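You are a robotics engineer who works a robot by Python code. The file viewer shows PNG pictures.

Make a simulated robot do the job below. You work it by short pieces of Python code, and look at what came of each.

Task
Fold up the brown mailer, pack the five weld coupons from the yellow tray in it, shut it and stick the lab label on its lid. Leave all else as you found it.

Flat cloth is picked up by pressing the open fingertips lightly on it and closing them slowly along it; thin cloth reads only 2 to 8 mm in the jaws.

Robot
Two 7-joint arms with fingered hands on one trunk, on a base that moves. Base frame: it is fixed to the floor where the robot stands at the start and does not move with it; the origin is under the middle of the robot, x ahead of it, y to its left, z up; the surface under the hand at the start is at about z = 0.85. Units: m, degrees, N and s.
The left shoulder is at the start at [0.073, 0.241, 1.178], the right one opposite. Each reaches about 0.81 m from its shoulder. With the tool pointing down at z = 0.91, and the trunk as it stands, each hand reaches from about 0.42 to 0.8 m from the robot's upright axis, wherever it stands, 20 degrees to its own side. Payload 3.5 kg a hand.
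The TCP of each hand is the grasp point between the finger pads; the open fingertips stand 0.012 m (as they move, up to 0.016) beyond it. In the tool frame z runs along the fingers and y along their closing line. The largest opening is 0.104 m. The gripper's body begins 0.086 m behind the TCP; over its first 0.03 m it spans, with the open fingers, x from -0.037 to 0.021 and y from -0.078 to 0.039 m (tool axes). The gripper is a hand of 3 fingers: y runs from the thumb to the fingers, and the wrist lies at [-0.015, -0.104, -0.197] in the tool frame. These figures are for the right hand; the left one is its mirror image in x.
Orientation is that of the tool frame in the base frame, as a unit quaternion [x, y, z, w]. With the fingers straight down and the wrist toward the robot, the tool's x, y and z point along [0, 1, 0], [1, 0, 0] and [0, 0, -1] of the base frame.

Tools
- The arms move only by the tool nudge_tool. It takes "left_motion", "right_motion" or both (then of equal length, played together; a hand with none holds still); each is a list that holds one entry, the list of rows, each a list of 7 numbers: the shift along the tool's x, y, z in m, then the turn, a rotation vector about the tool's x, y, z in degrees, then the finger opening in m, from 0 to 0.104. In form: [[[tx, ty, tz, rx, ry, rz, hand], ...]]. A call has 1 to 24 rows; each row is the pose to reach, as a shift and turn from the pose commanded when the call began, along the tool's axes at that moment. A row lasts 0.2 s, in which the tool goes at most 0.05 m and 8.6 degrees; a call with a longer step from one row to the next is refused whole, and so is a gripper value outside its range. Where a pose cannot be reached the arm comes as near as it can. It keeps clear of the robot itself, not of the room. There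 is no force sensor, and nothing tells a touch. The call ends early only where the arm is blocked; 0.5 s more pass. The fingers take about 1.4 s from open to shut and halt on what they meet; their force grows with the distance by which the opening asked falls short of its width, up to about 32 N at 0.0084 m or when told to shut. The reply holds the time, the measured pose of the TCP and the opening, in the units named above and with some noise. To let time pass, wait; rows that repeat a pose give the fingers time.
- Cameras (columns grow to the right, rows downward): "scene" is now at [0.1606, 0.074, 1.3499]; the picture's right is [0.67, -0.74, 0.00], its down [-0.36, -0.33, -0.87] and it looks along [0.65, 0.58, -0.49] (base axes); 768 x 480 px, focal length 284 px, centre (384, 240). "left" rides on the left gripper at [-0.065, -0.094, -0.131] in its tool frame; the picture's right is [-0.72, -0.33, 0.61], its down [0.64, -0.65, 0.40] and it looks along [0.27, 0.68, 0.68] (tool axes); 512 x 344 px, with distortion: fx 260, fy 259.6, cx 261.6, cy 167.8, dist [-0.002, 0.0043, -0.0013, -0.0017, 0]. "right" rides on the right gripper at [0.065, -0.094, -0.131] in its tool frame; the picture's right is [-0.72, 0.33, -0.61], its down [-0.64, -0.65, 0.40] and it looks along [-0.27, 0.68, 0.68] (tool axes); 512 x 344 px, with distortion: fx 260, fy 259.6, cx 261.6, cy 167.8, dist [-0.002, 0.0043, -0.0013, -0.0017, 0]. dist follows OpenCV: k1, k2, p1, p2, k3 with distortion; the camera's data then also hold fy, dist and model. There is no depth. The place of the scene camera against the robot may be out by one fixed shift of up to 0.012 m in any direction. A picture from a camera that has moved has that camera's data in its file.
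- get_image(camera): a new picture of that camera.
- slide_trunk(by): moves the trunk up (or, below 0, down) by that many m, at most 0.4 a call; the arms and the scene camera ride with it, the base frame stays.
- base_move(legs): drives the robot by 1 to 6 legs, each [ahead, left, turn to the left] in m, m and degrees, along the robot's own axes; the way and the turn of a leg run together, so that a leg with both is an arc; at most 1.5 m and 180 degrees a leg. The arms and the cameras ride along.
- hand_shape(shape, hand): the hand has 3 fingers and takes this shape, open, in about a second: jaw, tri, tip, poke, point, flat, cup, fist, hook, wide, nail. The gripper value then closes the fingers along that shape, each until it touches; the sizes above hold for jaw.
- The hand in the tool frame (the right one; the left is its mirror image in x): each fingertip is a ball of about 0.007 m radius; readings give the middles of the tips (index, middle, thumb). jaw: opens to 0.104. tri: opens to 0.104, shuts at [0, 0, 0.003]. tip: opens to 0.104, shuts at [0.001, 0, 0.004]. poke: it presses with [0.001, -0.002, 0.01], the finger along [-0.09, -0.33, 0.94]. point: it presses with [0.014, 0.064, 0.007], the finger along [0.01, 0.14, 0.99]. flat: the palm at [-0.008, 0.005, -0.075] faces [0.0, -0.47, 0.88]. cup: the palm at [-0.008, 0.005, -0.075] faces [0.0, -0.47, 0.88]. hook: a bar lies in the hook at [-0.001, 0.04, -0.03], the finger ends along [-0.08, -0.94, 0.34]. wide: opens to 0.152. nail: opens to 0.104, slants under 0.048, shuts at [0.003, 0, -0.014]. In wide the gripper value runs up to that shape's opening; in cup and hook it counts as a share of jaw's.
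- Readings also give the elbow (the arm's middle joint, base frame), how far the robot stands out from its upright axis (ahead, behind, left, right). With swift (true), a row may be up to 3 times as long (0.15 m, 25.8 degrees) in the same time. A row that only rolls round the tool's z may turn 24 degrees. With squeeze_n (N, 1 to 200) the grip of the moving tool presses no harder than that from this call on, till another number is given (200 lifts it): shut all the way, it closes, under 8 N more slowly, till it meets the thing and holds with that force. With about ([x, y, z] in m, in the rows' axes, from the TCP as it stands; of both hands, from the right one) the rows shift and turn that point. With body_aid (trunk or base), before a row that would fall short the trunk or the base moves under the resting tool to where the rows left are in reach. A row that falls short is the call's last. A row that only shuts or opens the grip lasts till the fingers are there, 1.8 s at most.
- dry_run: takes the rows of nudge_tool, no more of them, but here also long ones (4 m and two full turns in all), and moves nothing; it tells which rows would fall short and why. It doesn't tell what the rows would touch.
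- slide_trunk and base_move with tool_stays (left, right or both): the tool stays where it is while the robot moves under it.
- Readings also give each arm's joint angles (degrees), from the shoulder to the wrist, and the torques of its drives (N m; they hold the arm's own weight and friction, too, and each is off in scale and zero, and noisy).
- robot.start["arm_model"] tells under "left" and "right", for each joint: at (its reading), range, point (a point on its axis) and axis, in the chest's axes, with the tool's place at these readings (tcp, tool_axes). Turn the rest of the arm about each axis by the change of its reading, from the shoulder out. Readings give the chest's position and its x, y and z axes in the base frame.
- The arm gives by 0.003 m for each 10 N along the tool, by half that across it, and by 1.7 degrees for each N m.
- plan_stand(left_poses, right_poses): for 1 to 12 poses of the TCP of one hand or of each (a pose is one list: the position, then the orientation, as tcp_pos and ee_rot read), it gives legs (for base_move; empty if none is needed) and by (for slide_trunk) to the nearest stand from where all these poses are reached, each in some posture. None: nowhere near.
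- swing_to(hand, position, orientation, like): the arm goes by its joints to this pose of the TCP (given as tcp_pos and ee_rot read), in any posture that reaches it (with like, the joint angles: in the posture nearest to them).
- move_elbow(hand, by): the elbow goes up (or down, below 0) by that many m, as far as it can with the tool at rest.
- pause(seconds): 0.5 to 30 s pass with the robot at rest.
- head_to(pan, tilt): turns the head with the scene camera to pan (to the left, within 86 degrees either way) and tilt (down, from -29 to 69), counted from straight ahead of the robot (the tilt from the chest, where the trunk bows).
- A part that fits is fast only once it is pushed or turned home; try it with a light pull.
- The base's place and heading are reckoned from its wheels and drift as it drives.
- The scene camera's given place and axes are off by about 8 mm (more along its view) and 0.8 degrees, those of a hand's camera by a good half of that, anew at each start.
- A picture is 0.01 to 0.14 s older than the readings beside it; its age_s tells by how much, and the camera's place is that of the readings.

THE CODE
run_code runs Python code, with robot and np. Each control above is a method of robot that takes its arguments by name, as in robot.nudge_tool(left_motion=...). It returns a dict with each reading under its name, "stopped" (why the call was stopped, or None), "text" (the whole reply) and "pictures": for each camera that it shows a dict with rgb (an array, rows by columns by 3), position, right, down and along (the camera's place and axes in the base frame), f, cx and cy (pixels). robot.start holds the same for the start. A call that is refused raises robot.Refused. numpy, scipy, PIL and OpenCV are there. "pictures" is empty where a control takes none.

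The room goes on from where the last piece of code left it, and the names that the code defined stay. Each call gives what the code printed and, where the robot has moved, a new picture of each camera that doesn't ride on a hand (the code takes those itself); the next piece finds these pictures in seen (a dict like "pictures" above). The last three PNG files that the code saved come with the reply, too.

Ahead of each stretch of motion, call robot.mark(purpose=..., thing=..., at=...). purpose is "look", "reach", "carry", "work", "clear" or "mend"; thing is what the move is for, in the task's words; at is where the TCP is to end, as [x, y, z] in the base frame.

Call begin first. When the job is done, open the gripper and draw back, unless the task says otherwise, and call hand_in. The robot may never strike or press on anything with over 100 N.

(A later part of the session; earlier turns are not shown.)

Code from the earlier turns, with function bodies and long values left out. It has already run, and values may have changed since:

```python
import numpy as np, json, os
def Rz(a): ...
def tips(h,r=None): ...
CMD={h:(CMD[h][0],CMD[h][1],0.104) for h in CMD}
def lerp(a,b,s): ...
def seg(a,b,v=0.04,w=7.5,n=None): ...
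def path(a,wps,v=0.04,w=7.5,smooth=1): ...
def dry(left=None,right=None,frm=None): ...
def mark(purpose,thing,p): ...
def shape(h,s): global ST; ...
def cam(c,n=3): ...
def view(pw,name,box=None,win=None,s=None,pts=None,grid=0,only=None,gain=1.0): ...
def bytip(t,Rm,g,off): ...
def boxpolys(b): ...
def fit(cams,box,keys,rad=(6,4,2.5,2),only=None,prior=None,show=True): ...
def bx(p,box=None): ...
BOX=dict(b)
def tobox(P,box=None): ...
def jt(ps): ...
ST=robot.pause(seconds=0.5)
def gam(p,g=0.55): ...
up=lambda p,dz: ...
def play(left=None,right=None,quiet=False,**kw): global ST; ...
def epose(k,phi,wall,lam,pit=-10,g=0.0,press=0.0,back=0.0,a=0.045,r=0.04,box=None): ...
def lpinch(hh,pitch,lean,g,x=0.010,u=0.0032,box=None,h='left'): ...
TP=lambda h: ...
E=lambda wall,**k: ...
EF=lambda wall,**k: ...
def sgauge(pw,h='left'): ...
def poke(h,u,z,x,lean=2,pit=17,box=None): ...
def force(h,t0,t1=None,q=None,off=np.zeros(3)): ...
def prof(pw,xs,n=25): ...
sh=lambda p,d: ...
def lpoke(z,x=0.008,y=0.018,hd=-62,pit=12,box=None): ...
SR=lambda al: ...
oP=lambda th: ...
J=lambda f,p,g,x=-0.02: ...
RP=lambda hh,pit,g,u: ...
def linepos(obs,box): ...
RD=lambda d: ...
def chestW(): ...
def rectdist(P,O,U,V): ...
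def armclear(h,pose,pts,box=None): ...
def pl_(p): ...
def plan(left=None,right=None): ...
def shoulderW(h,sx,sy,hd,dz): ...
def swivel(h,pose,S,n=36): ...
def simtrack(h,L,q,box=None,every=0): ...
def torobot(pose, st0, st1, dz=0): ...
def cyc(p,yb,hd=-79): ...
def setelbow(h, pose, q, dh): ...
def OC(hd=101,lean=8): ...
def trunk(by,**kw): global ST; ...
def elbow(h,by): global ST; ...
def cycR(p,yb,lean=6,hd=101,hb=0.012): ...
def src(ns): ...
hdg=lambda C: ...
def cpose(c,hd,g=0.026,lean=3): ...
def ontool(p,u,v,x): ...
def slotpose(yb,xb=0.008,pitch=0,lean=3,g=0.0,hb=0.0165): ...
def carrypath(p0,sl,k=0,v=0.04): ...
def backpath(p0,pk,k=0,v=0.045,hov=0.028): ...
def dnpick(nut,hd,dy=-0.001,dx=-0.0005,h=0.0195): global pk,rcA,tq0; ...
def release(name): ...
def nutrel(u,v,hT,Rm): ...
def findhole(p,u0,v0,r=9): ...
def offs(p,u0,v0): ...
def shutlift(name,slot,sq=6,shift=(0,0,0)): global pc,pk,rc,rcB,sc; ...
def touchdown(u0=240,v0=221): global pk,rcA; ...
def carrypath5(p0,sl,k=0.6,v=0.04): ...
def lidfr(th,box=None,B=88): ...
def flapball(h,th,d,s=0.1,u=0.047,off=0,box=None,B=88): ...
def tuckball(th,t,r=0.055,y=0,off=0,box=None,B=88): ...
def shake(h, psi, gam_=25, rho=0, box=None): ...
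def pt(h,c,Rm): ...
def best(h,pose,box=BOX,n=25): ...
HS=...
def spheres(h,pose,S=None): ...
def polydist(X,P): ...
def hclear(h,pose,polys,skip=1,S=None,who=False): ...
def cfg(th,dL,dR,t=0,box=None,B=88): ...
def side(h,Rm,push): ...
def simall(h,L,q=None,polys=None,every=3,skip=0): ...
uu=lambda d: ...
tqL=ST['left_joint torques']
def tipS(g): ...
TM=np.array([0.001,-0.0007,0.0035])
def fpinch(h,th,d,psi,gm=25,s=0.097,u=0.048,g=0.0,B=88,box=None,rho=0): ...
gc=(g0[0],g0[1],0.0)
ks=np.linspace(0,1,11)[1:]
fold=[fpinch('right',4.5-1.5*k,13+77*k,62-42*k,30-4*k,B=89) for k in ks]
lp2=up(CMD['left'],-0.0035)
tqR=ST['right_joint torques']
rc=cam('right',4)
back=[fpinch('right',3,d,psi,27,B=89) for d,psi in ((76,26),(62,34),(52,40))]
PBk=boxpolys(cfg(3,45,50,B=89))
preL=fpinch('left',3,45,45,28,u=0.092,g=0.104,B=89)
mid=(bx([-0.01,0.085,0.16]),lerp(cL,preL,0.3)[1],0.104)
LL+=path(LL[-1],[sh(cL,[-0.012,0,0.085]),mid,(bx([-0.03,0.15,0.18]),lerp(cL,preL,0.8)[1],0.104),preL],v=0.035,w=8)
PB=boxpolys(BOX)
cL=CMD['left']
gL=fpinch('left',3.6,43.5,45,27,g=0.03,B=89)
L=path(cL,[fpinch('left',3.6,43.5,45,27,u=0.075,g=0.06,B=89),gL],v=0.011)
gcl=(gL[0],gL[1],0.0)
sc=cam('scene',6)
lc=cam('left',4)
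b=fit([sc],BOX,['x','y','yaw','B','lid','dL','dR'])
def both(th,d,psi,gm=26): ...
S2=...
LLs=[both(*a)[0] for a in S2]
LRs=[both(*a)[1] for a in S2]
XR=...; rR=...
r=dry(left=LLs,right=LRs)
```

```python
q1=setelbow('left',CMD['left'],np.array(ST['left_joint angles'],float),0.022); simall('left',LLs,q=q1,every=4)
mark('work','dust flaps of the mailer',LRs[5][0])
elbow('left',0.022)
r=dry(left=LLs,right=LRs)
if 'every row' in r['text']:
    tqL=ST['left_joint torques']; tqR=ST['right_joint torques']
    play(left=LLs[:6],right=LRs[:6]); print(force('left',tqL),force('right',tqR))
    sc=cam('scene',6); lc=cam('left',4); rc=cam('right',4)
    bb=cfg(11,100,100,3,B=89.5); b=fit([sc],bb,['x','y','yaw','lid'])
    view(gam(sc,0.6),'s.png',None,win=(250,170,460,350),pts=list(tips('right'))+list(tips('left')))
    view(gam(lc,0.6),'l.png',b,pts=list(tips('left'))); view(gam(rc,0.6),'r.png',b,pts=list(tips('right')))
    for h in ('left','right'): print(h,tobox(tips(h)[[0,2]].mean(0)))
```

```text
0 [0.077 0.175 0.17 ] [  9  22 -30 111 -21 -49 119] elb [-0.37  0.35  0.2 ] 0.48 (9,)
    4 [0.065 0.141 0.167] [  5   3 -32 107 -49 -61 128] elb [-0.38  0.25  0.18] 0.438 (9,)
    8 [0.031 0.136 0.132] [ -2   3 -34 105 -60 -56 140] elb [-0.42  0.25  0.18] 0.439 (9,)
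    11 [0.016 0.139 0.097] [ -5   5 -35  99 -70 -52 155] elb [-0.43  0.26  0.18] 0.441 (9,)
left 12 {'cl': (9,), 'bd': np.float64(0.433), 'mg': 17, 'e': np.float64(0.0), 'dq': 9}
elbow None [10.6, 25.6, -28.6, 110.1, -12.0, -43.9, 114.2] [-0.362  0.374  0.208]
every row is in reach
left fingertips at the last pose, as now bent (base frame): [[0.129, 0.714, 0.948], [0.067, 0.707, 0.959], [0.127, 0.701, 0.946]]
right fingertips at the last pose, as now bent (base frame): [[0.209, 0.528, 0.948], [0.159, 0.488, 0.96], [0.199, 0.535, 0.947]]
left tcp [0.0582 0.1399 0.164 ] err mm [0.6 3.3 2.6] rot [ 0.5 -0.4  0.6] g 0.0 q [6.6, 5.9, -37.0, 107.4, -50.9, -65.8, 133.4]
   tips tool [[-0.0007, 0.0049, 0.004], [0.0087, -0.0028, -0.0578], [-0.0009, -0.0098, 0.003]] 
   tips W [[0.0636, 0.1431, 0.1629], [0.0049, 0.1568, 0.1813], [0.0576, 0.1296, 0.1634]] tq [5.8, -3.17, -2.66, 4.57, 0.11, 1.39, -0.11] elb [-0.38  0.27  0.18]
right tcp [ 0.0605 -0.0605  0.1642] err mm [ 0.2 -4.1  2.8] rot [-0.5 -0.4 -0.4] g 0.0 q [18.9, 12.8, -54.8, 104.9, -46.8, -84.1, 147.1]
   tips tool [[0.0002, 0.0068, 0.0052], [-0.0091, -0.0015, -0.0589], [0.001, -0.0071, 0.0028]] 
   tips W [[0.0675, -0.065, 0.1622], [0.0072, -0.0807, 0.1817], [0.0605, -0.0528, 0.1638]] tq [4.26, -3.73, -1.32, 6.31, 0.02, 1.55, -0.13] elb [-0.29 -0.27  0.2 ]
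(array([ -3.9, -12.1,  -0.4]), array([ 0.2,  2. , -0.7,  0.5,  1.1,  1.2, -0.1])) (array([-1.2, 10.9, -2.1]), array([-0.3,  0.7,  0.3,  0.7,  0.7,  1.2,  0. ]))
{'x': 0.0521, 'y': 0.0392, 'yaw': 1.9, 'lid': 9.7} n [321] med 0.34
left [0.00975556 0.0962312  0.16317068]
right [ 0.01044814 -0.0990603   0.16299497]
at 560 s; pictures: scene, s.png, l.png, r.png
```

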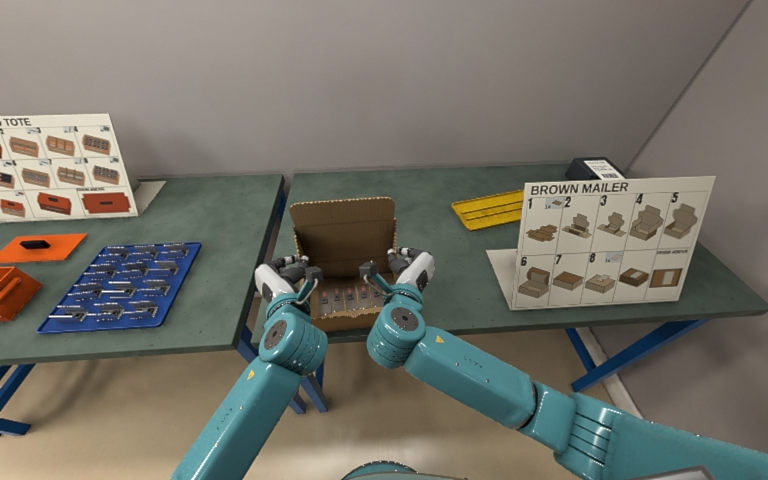

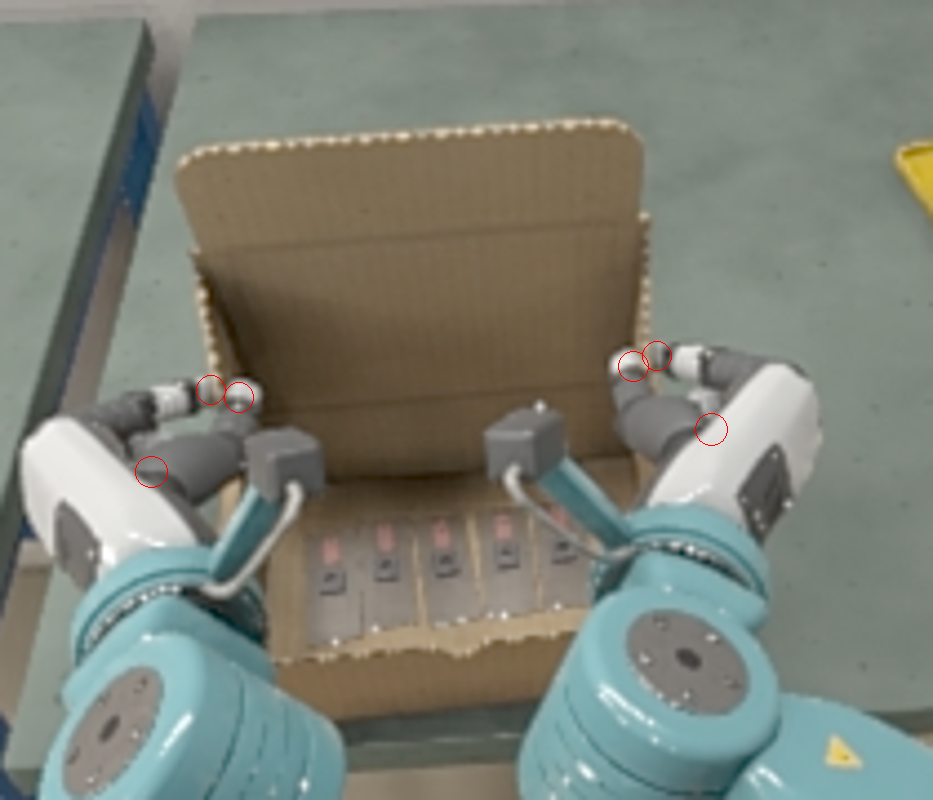

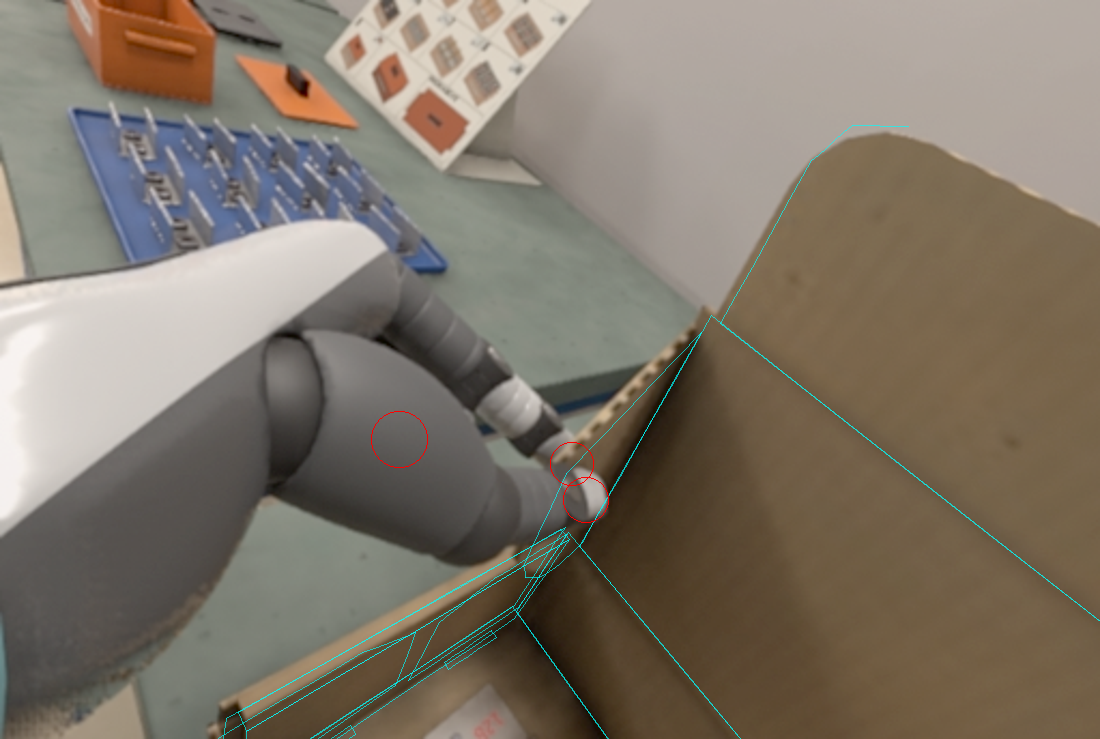

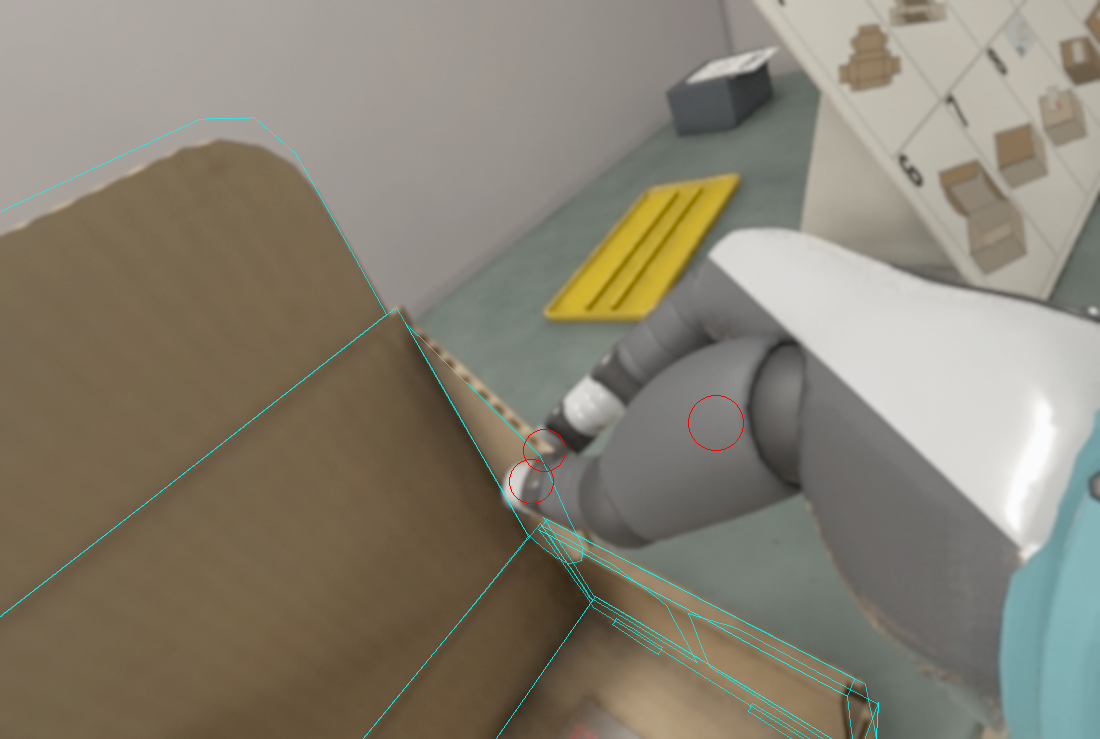

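```python
play(left=LLs[6:10],right=LRs[6:10]); print(force('left',tqL),force('right',tqR))
sc=cam('scene',6); lc=cam('left',4); rc=cam('right',4)
bb=cfg(38,97,97,3,box=b,B=89.5); b=fit([sc],bb,['x','y','yaw','lid'])
view(gam(sc,0.6),'s.png',b,win=(250,190,460,350),pts=list(tips('right'))+list(tips('left')))
view(gam(lc,0.5),'l.png',None,win=(60,120,400,344)); view(gam(rc,0.5),'r.png',None,win=(110,120,450,344))
```

```text
left tcp [0.0238 0.1401 0.1237] err mm [-0.7  3.2  3.1] rot [-0.  -0.2  0.7] g 0.0 q [1.3, 10.0, -41.4, 104.3, -60.1, -62.4, 149.2]
   tips tool [[-0.0007, 0.0049, 0.004], [0.0087, -0.0028, -0.0578], [0.0006, -0.0099, 0.0025]] 
   tips W [[0.0292, 0.1433, 0.1229], [-0.0305, 0.1575, 0.137], [0.0223, 0.1301, 0.1222]] tq [2.7, -1.38, -1.03, 4.01, 0.2, 0.87, -0.29] elb [-0.4   0.29  0.18]
right tcp [ 0.0269 -0.0598  0.124 ] err mm [-0.3 -2.1  3.4] rot [-0.  -0.6 -0.5] g 0.0 q [12.6, 14.3, -58.2, 101.2, -56.2, -80.5, 159.2]
   tips tool [[0.0002, 0.0068, 0.0052], [-0.0091, -0.0015, -0.0589], [-0.0002, -0.0075, 0.0034]] 
   tips W [[0.034, -0.0643, 0.1223], [-0.0275, -0.0804, 0.1371], [0.0269, -0.0517, 0.1225]] tq [3.99, -2.06, -0.46, 5.78, -0.13, 1.53, -0.12] elb [-0.33 -0.28  0.19]
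(array([-10.1,  -7.1,  -1.2]), array([ 0.7,  2.3, -1.3,  0.3,  0.5,  0.7,  0.1])) (array([-0.8,  8.2, -2.9]), array([-0.2,  0.4,  0.3,  0.5,  0.5,  0.8, -0. ]))
{'x': 0.0506, 'y': 0.0405, 'yaw': 1.7, 'lid': 34.1} n [335] med 0.6
at 561 s; pictures: scene, s.png, l.png, r.png
```

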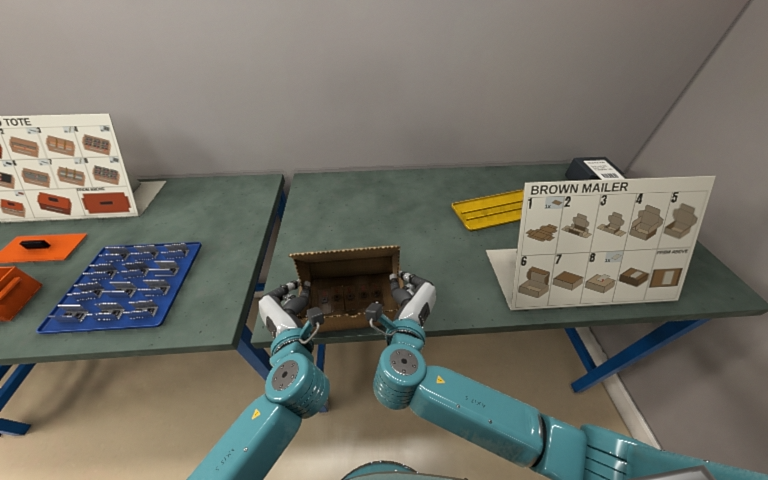

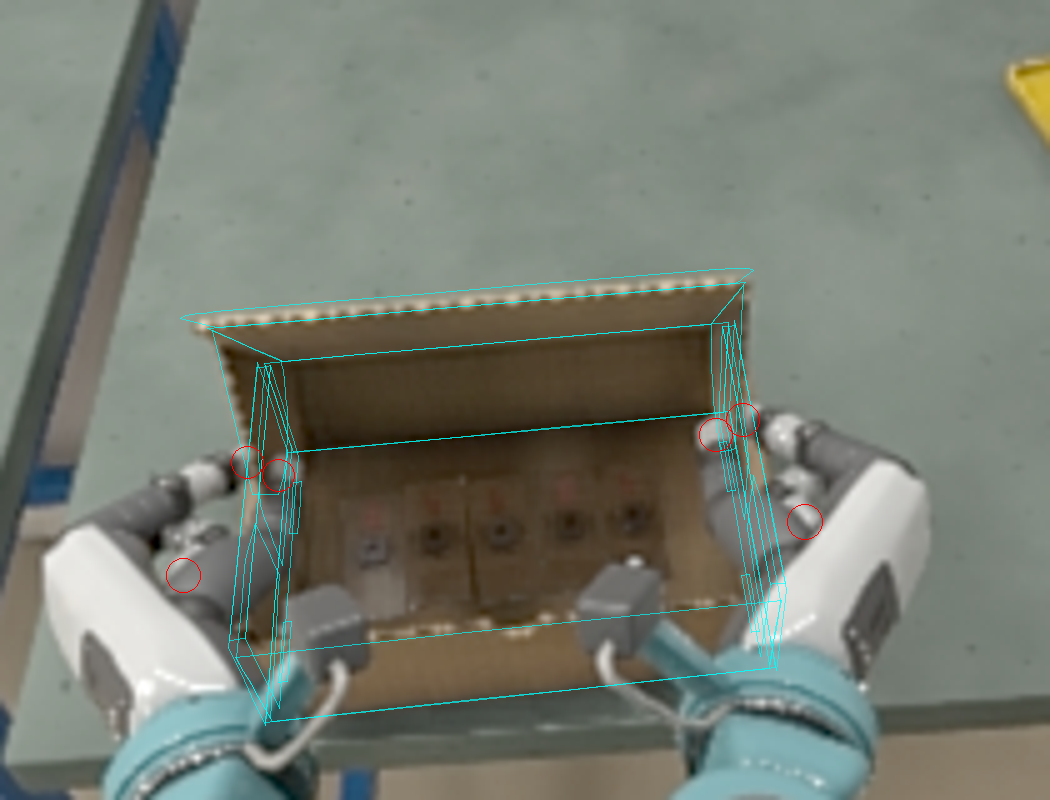

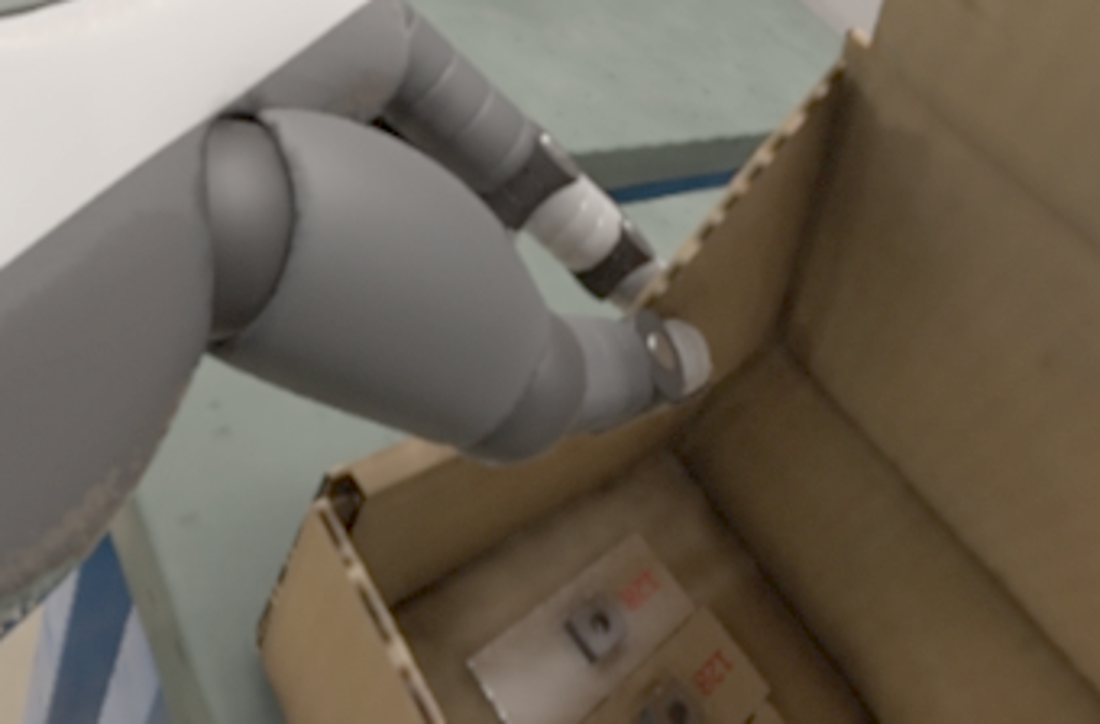

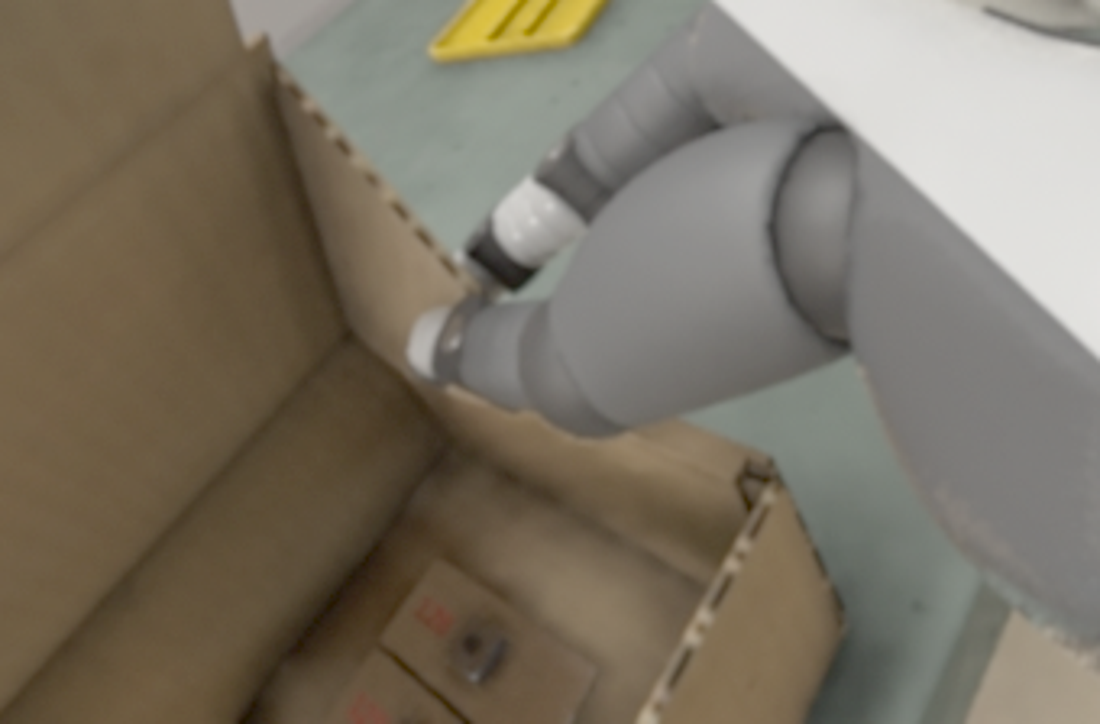

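```python
S2b=[(46,100,22,22),(52,100,22,21),(57,99,22,21)]
LLb=[both(*a)[0] for a in S2b]; LRb=[both(*a)[1] for a in S2b]
P=boxpolys(cfg(57,99,99,3,B=89.5)); X,r_=spheres('right',LRb[-1],tipS(0))
print({k:round(float((polydist(X,P[k])-r_).min()),4) for k in ('F','oR','iR','sR','lid','tuck')})
r=dry(left=LLb,right=LRb)
if 'every row' in r['text']:
    play(left=LLb,right=LRb); print(force('left',tqL),force('right',tqR))
    sc=cam('scene',6); lc=cam('left',4); rc=cam('right',4)
    bb=cfg(53,97,97,3,box=b,B=89.5); b=fit([sc],bb,['x','y','yaw','lid'])
    view(gam(sc,0.6),'s.png',b,win=(250,200,460,360),pts=list(tips('right'))+list(tips('left')))
    view(gam(lc,0.5),'l.png',b); view(gam(rc,0.5),'r.png',b)
```

```text
{'F': 0.0141, 'oR': 0.0108, 'iR': 0.0066, 'sR': 0.0066, 'lid': 0.0384, 'tuck': 0.0289}
every row is in reach
left fingertips at the last pose, as now bent (base frame): [[0.127, 0.715, 0.938], [0.066, 0.706, 0.951], [0.126, 0.7, 0.936]]
right fingertips at the last pose, as now bent (base frame): [[0.209, 0.526, 0.938], [0.157, 0.487, 0.952], [0.197, 0.534, 0.938]]
left tcp [0.0143 0.1403 0.0905] err mm [-0.6  1.8  2.6] rot [-0.  -0.4  0.2] g 0.0 q [0.3, 11.3, -43.1, 98.2, -65.4, -59.8, 159.0]
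   tips tool [[-0.0007, 0.0049, 0.004], [0.0087, -0.0028, -0.0578], [0.0003, -0.0091, 0.0021]] 
   tips W [[0.0198, 0.1434, 0.0898], [-0.04, 0.1582, 0.1027], [0.0128, 0.1311, 0.0895]] tq [3.97, -2.02, -0.58, 4.29, -0.32, 0.92, -0.19] elb [-0.41  0.29  0.18]
right tcp [ 0.0181 -0.0605  0.0895] err mm [ 0.4 -1.   1.6] rot [-0.  -0.1 -0.4] g 0.0 q [11.5, 14.5, -60.2, 95.4, -59.0, -78.5, 166.7]
   tips tool [[0.0002, 0.0068, 0.0052], [-0.0091, -0.0015, -0.0589], [-0.0002, -0.0075, 0.0034]] 
   tips W [[0.0253, -0.0649, 0.0878], [-0.0363, -0.0812, 0.102], [0.0181, -0.0523, 0.0881]] tq [3.6, -2.95, -0.35, 6.0, -0.09, 1.0, -0.23] elb [-0.33 -0.28  0.19]
(array([-6.8, -7.5, -0.5]), array([ 0.7,  2.5, -1.4,  0.4,  0.6,  1.1,  0. ])) (array([-2.1,  8.2, -2.4]), array([-0.1,  1. , -0. ,  0.7,  0.2,  1.4,  0.1]))
{'x': 0.0535, 'y': 0.0392, 'yaw': 1.2, 'lid': 53.0} n [338] med 0.29
at 562 s; pictures: scene, s.png, l.png, r.png
```

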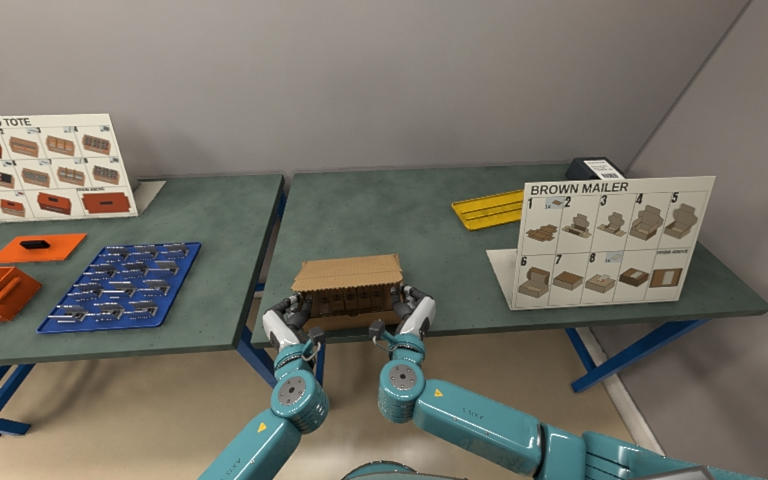

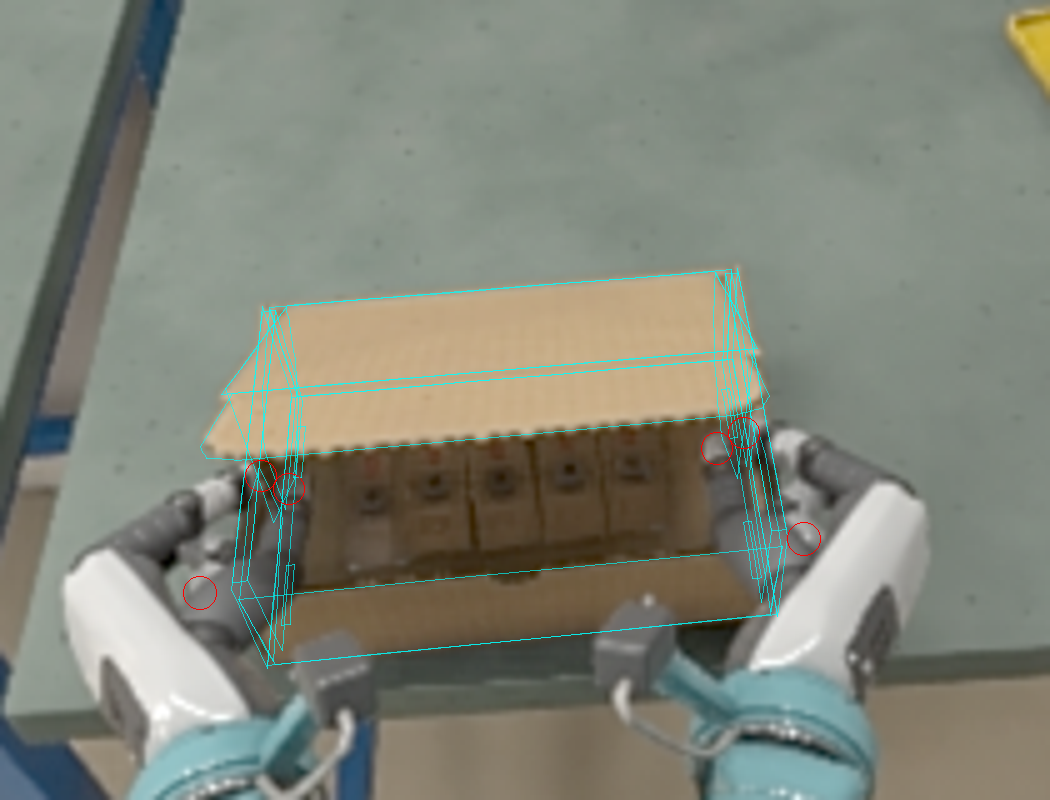

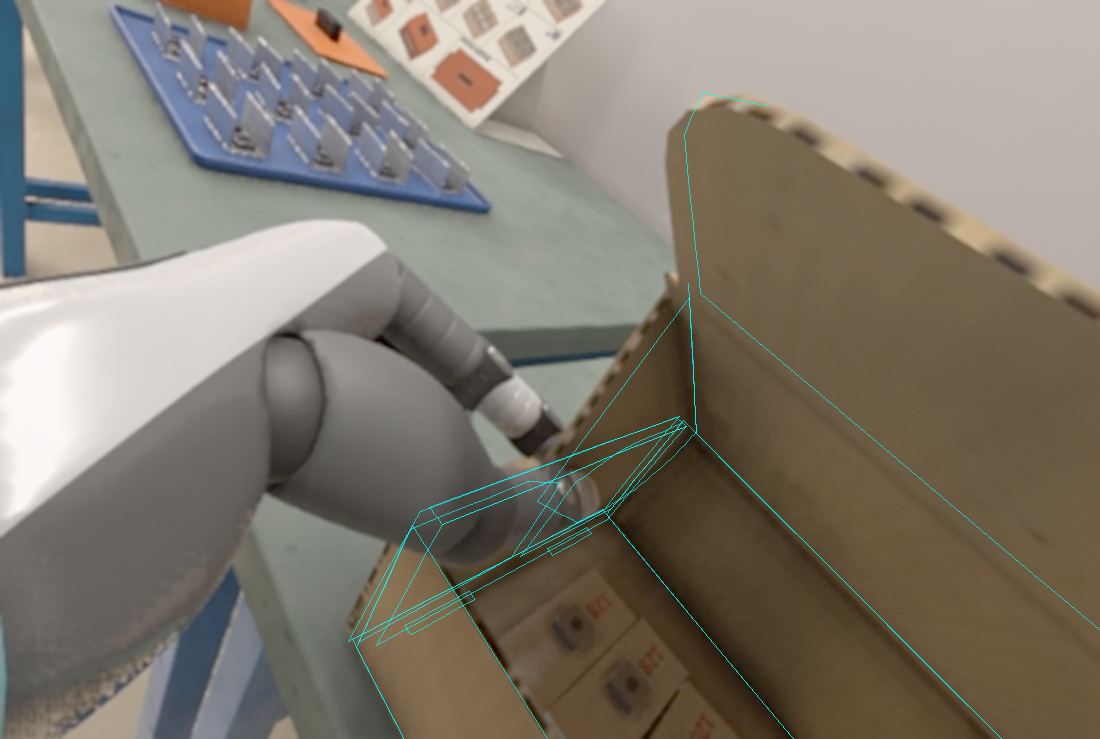

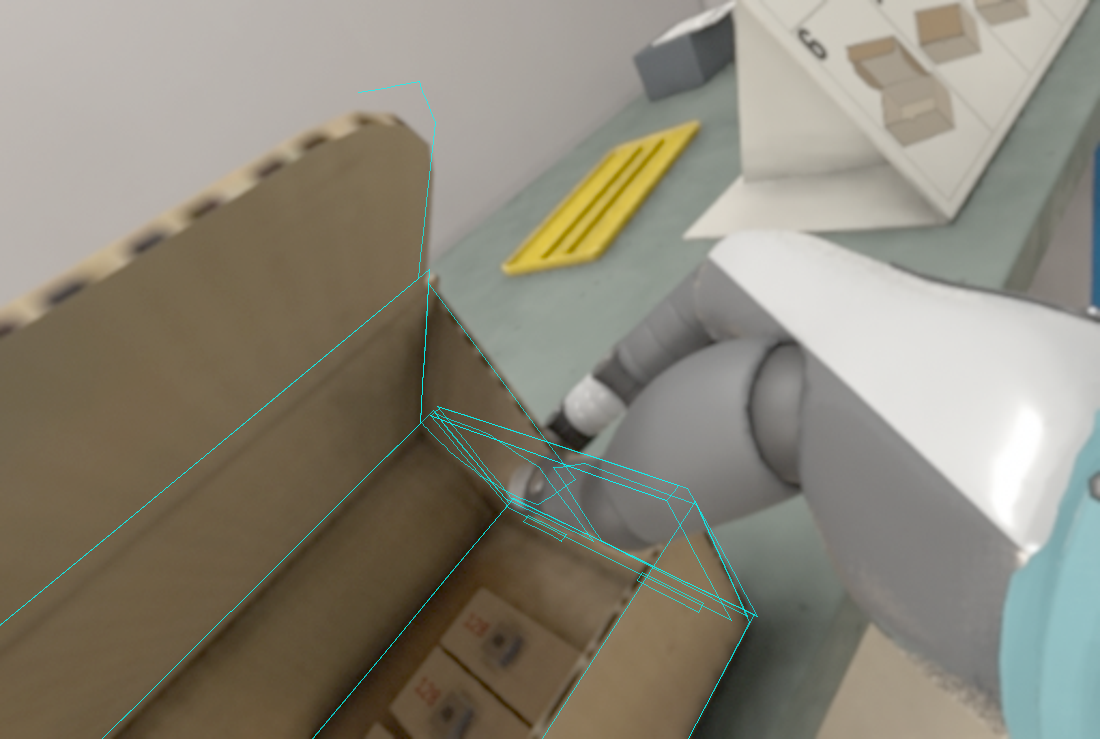

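```python
BOX.update(x=0.053,y=0.0395,yaw=1.3)
P=boxpolys(cfg(53,90,90,4,B=89.5))
W_={}
for h,s in (('left',1),('right',-1)):
    c=CMD[h]; o=lambda d,g:(c[0]+Rz(BOX['yaw'])@(np.array(d)*[1,s,1]),c[1],g)
    L=[o([0,0.002,0],0),o([0,0.004,0.0],0.018),o([0,0.005,0.002],0.018),o([-0.003,0.005,0.004],0.018),o([-0.014,0.005,0.01],0.018),o([-0.03,0.006,0.018],0.018),o([-0.043,0.012,0.025],0.018)]
    e=bytip(bx([-0.088,s*0.145,0.125]),shake(h,36,27,0),0.018,TM*[-s,1,1])
    L+=seg(L[-1],e,v=0.018); W_[h]=L
    print([hclear(h,p,P,0,tipS(p[2]),True) for p in L[2:]]); simall(h,L,every=0)
r=dry(left=W_['left'],right=W_['right'])
if 'every row' in r['text']:
    mark('clear','dust flaps of the mailer',W_['right'][-1][0])
    play(left=W_['left'],right=W_['right'])
    sc=cam('scene',6); lc=cam('left',4); rc=cam('right',4)
    bb=cfg(48,90,90,3,B=89.5); b=fit([sc],bb,['x','y','yaw','lid','tuck'],rad=(8,6,4,2.5,2))
    view(gam(sc,0.6),'s.png',b,win=(250,200,460,360),pts=list(tips('right'))+list(tips('left')))
    view(gam(lc,0.5),'l.png',b); view(gam(rc,0.5),'r.png',b)
```

```text
[(0.005, 'dL', 0), (0.005, 'dL', 0), (0.005, 'dL', 0), (0.0062, 'dL', 0), (0.018, 'dL', 0), (0.0265, 'dL', 1), (0.0354, 'dL', 1), (0.0464, 'dL', 1)]
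left 10 {'cl': (9,), 'bd': np.float64(0.441), 'mg': 13, 'e': np.float64(0.0), 'dq': 7}
[(0.0036, 'dR', 0), (0.0036, 'dR', 0), (0.0036, 'dR', 0), (0.0052, 'dR', 0), (0.0182, 'dR', 0), (0.0274, 'dR', 1), (0.0356, 'dR', 1), (0.0464, 'dR', 1)]
right 10 {'cl': (9,), 'bd': np.float64(0.207), 'mg': 5, 'e': np.float64(0.0001), 'dq': 6}
every row is in reach
left fingertips at the last pose, as now bent (base frame): [[0.059, 0.736, 0.975], [-0.001, 0.742, 0.994], [0.054, 0.723, 0.974]]
right fingertips at the last pose, as now bent (base frame): [[0.18, 0.461, 0.975], [0.141, 0.413, 0.996], [0.167, 0.467, 0.975]]
left tcp [-0.0403  0.1861  0.1273] err mm [0.5 1.1 1.6] rot [ 0.1  0.  -0. ] g 0.0193 q [-7.8, 33.2, -39.9, 122.9, -44.8, -55.3, 144.1]
   tips tool [[-0.0008, 0.0165, 0.0049], [0.0074, -0.0036, -0.0471], [-0.0005, -0.0175, 0.0028]] 
   tips W [[-0.0271, 0.197, 0.1258], [-0.0796, 0.209, 0.1421], [-0.0481, 0.1702, 0.1265]] tq [3.06, 2.81, 2.41, 5.18, -0.76, 0.23, -0.03] elb [-0.45  0.4   0.22]
right tcp [-0.0331 -0.1098  0.1262] err mm [1.  0.4 0.5] rot [ 0.2 -0.1  0.2] g 0.0195 q [5.8, 37.5, -59.6, 122.4, -46.8, -71.7, 155.5]
   tips tool [[0.0004, 0.0159, 0.0041], [-0.0084, -0.0038, -0.0485], [-0.0002, -0.0173, 0.0024]] 
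   tips W [[-0.0204, -0.1201, 0.1247], [-0.0727, -0.1355, 0.1406], [-0.042, -0.0948, 0.125]] tq [3.44, 2.31, 2.43, 6.45, -0.67, 0.15, -0.01] elb [-0.36 -0.39  0.23]
{'x': 0.0527, 'y': 0.0392, 'yaw': 1.8, 'lid': 50.8, 'tuck': 1.0} n [339] med 0.63
at 565 s; pictures: scene, s.png, l.png, r.png
```

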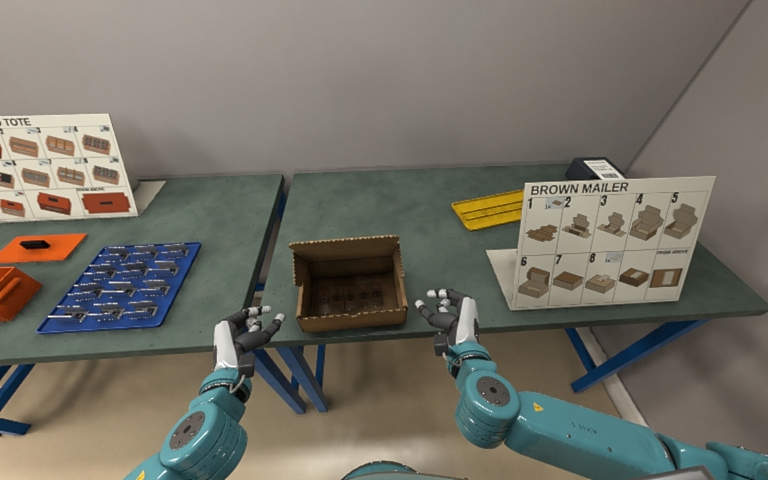

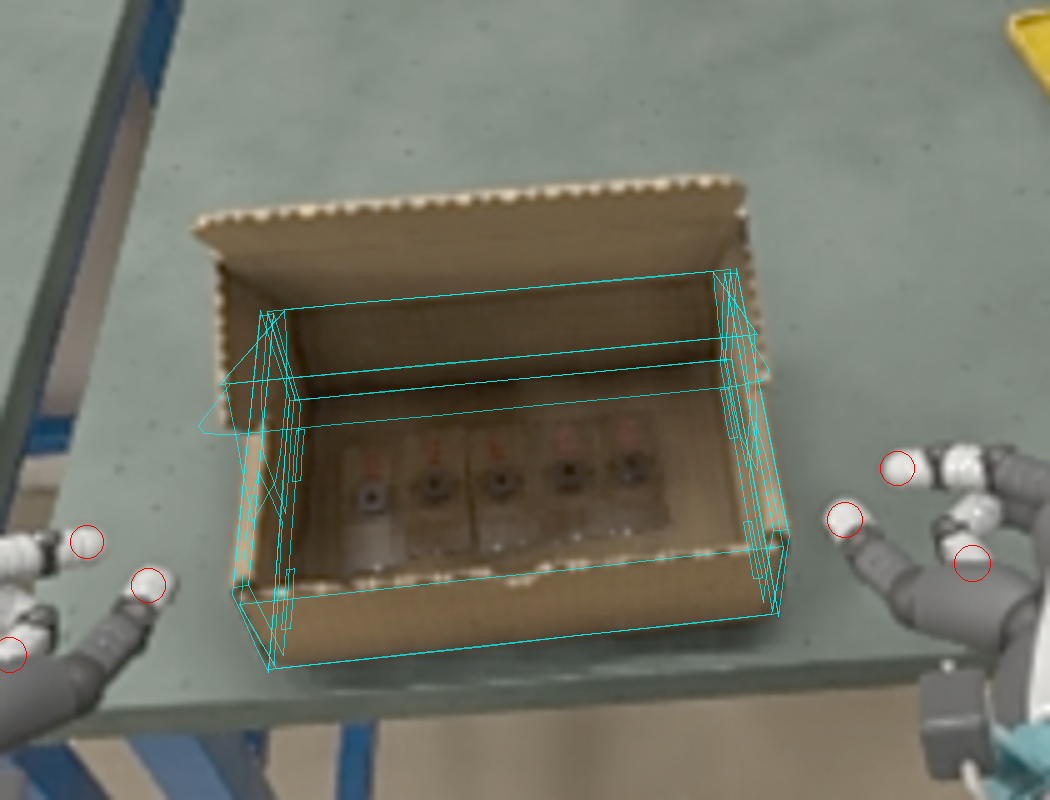

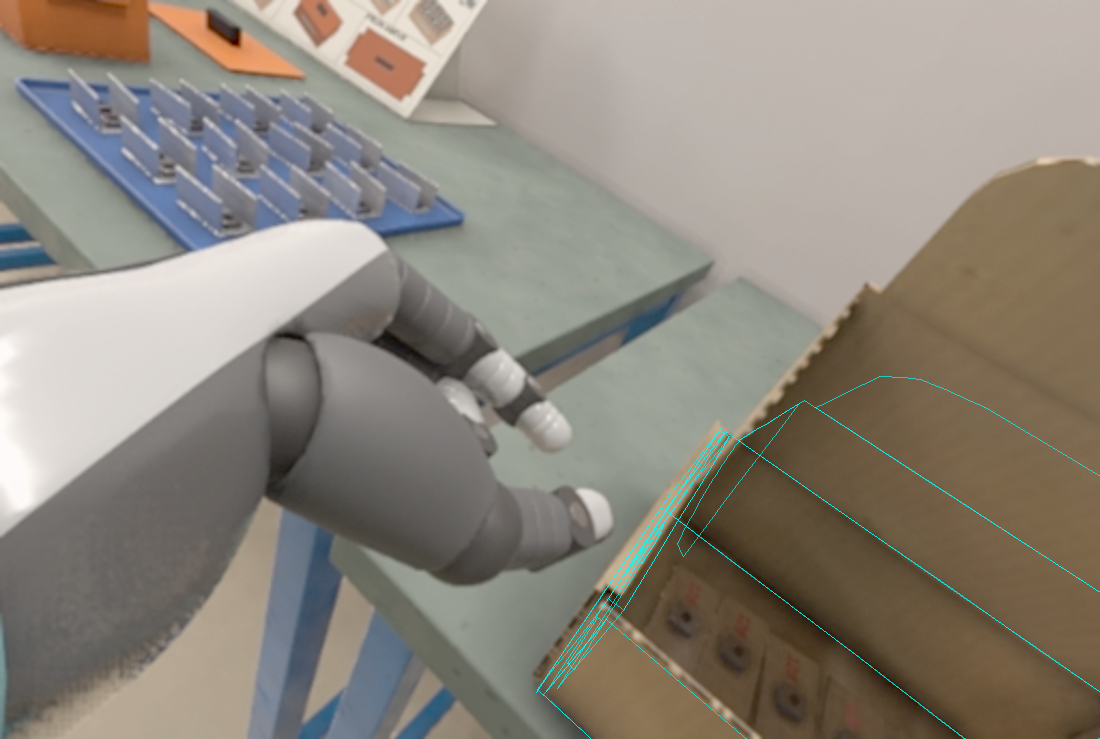

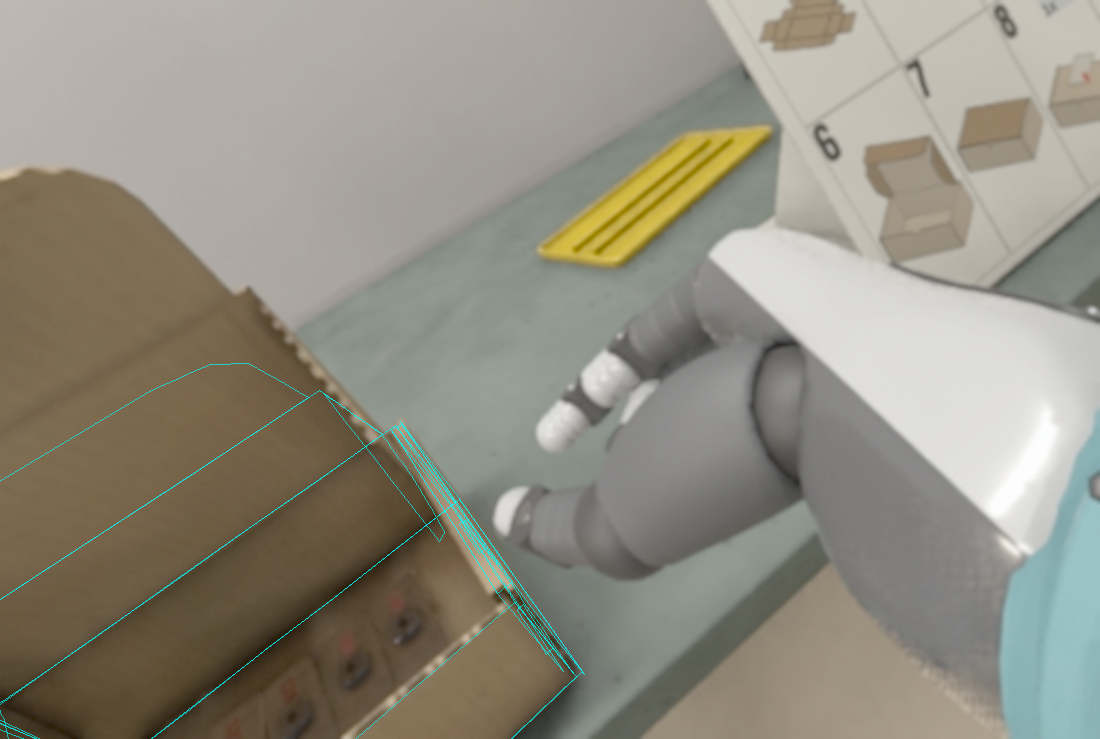

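```python
sc=cam('scene',12); lc=cam('left',8); rc=cam('right',8)
bb=cfg(30,85,85,3,B=89.5); b=fit([sc],bb,['x','y','yaw','lid','tuck','dL','dR','F'],rad=(6,4,2.5,2))
bl=fit([lc],b,['x','y','z','lid','dL']); br=fit([rc],b,['x','y','z','lid','dR'])
view(gam(sc,0.5),'s.png',None,win=(280,225,420,340))
view(gam(lc,0.45),'l.png',None,win=(260,110,440,300)); view(gam(rc,0.45),'r.png',None,win=(80,110,260,300))
```

```text
{'x': 0.0527, 'y': 0.0374, 'yaw': 1.1, 'lid': 25.9, 'tuck': 17.9, 'dL': 88.0, 'dR': 99.8, 'F': 88.7} n [421] med 0.48
{'x': 0.0534, 'y': 0.0412, 'z': -0.0011, 'lid': 25.6, 'dL': 85.2} n [166] med 0.36
{'x': 0.0548, 'y': 0.0389, 'z': -0.0012, 'lid': 29.5, 'dR': 88.2} n [199] med 0.42
at 565 s; pictures: s.png, l.png, r.png
```

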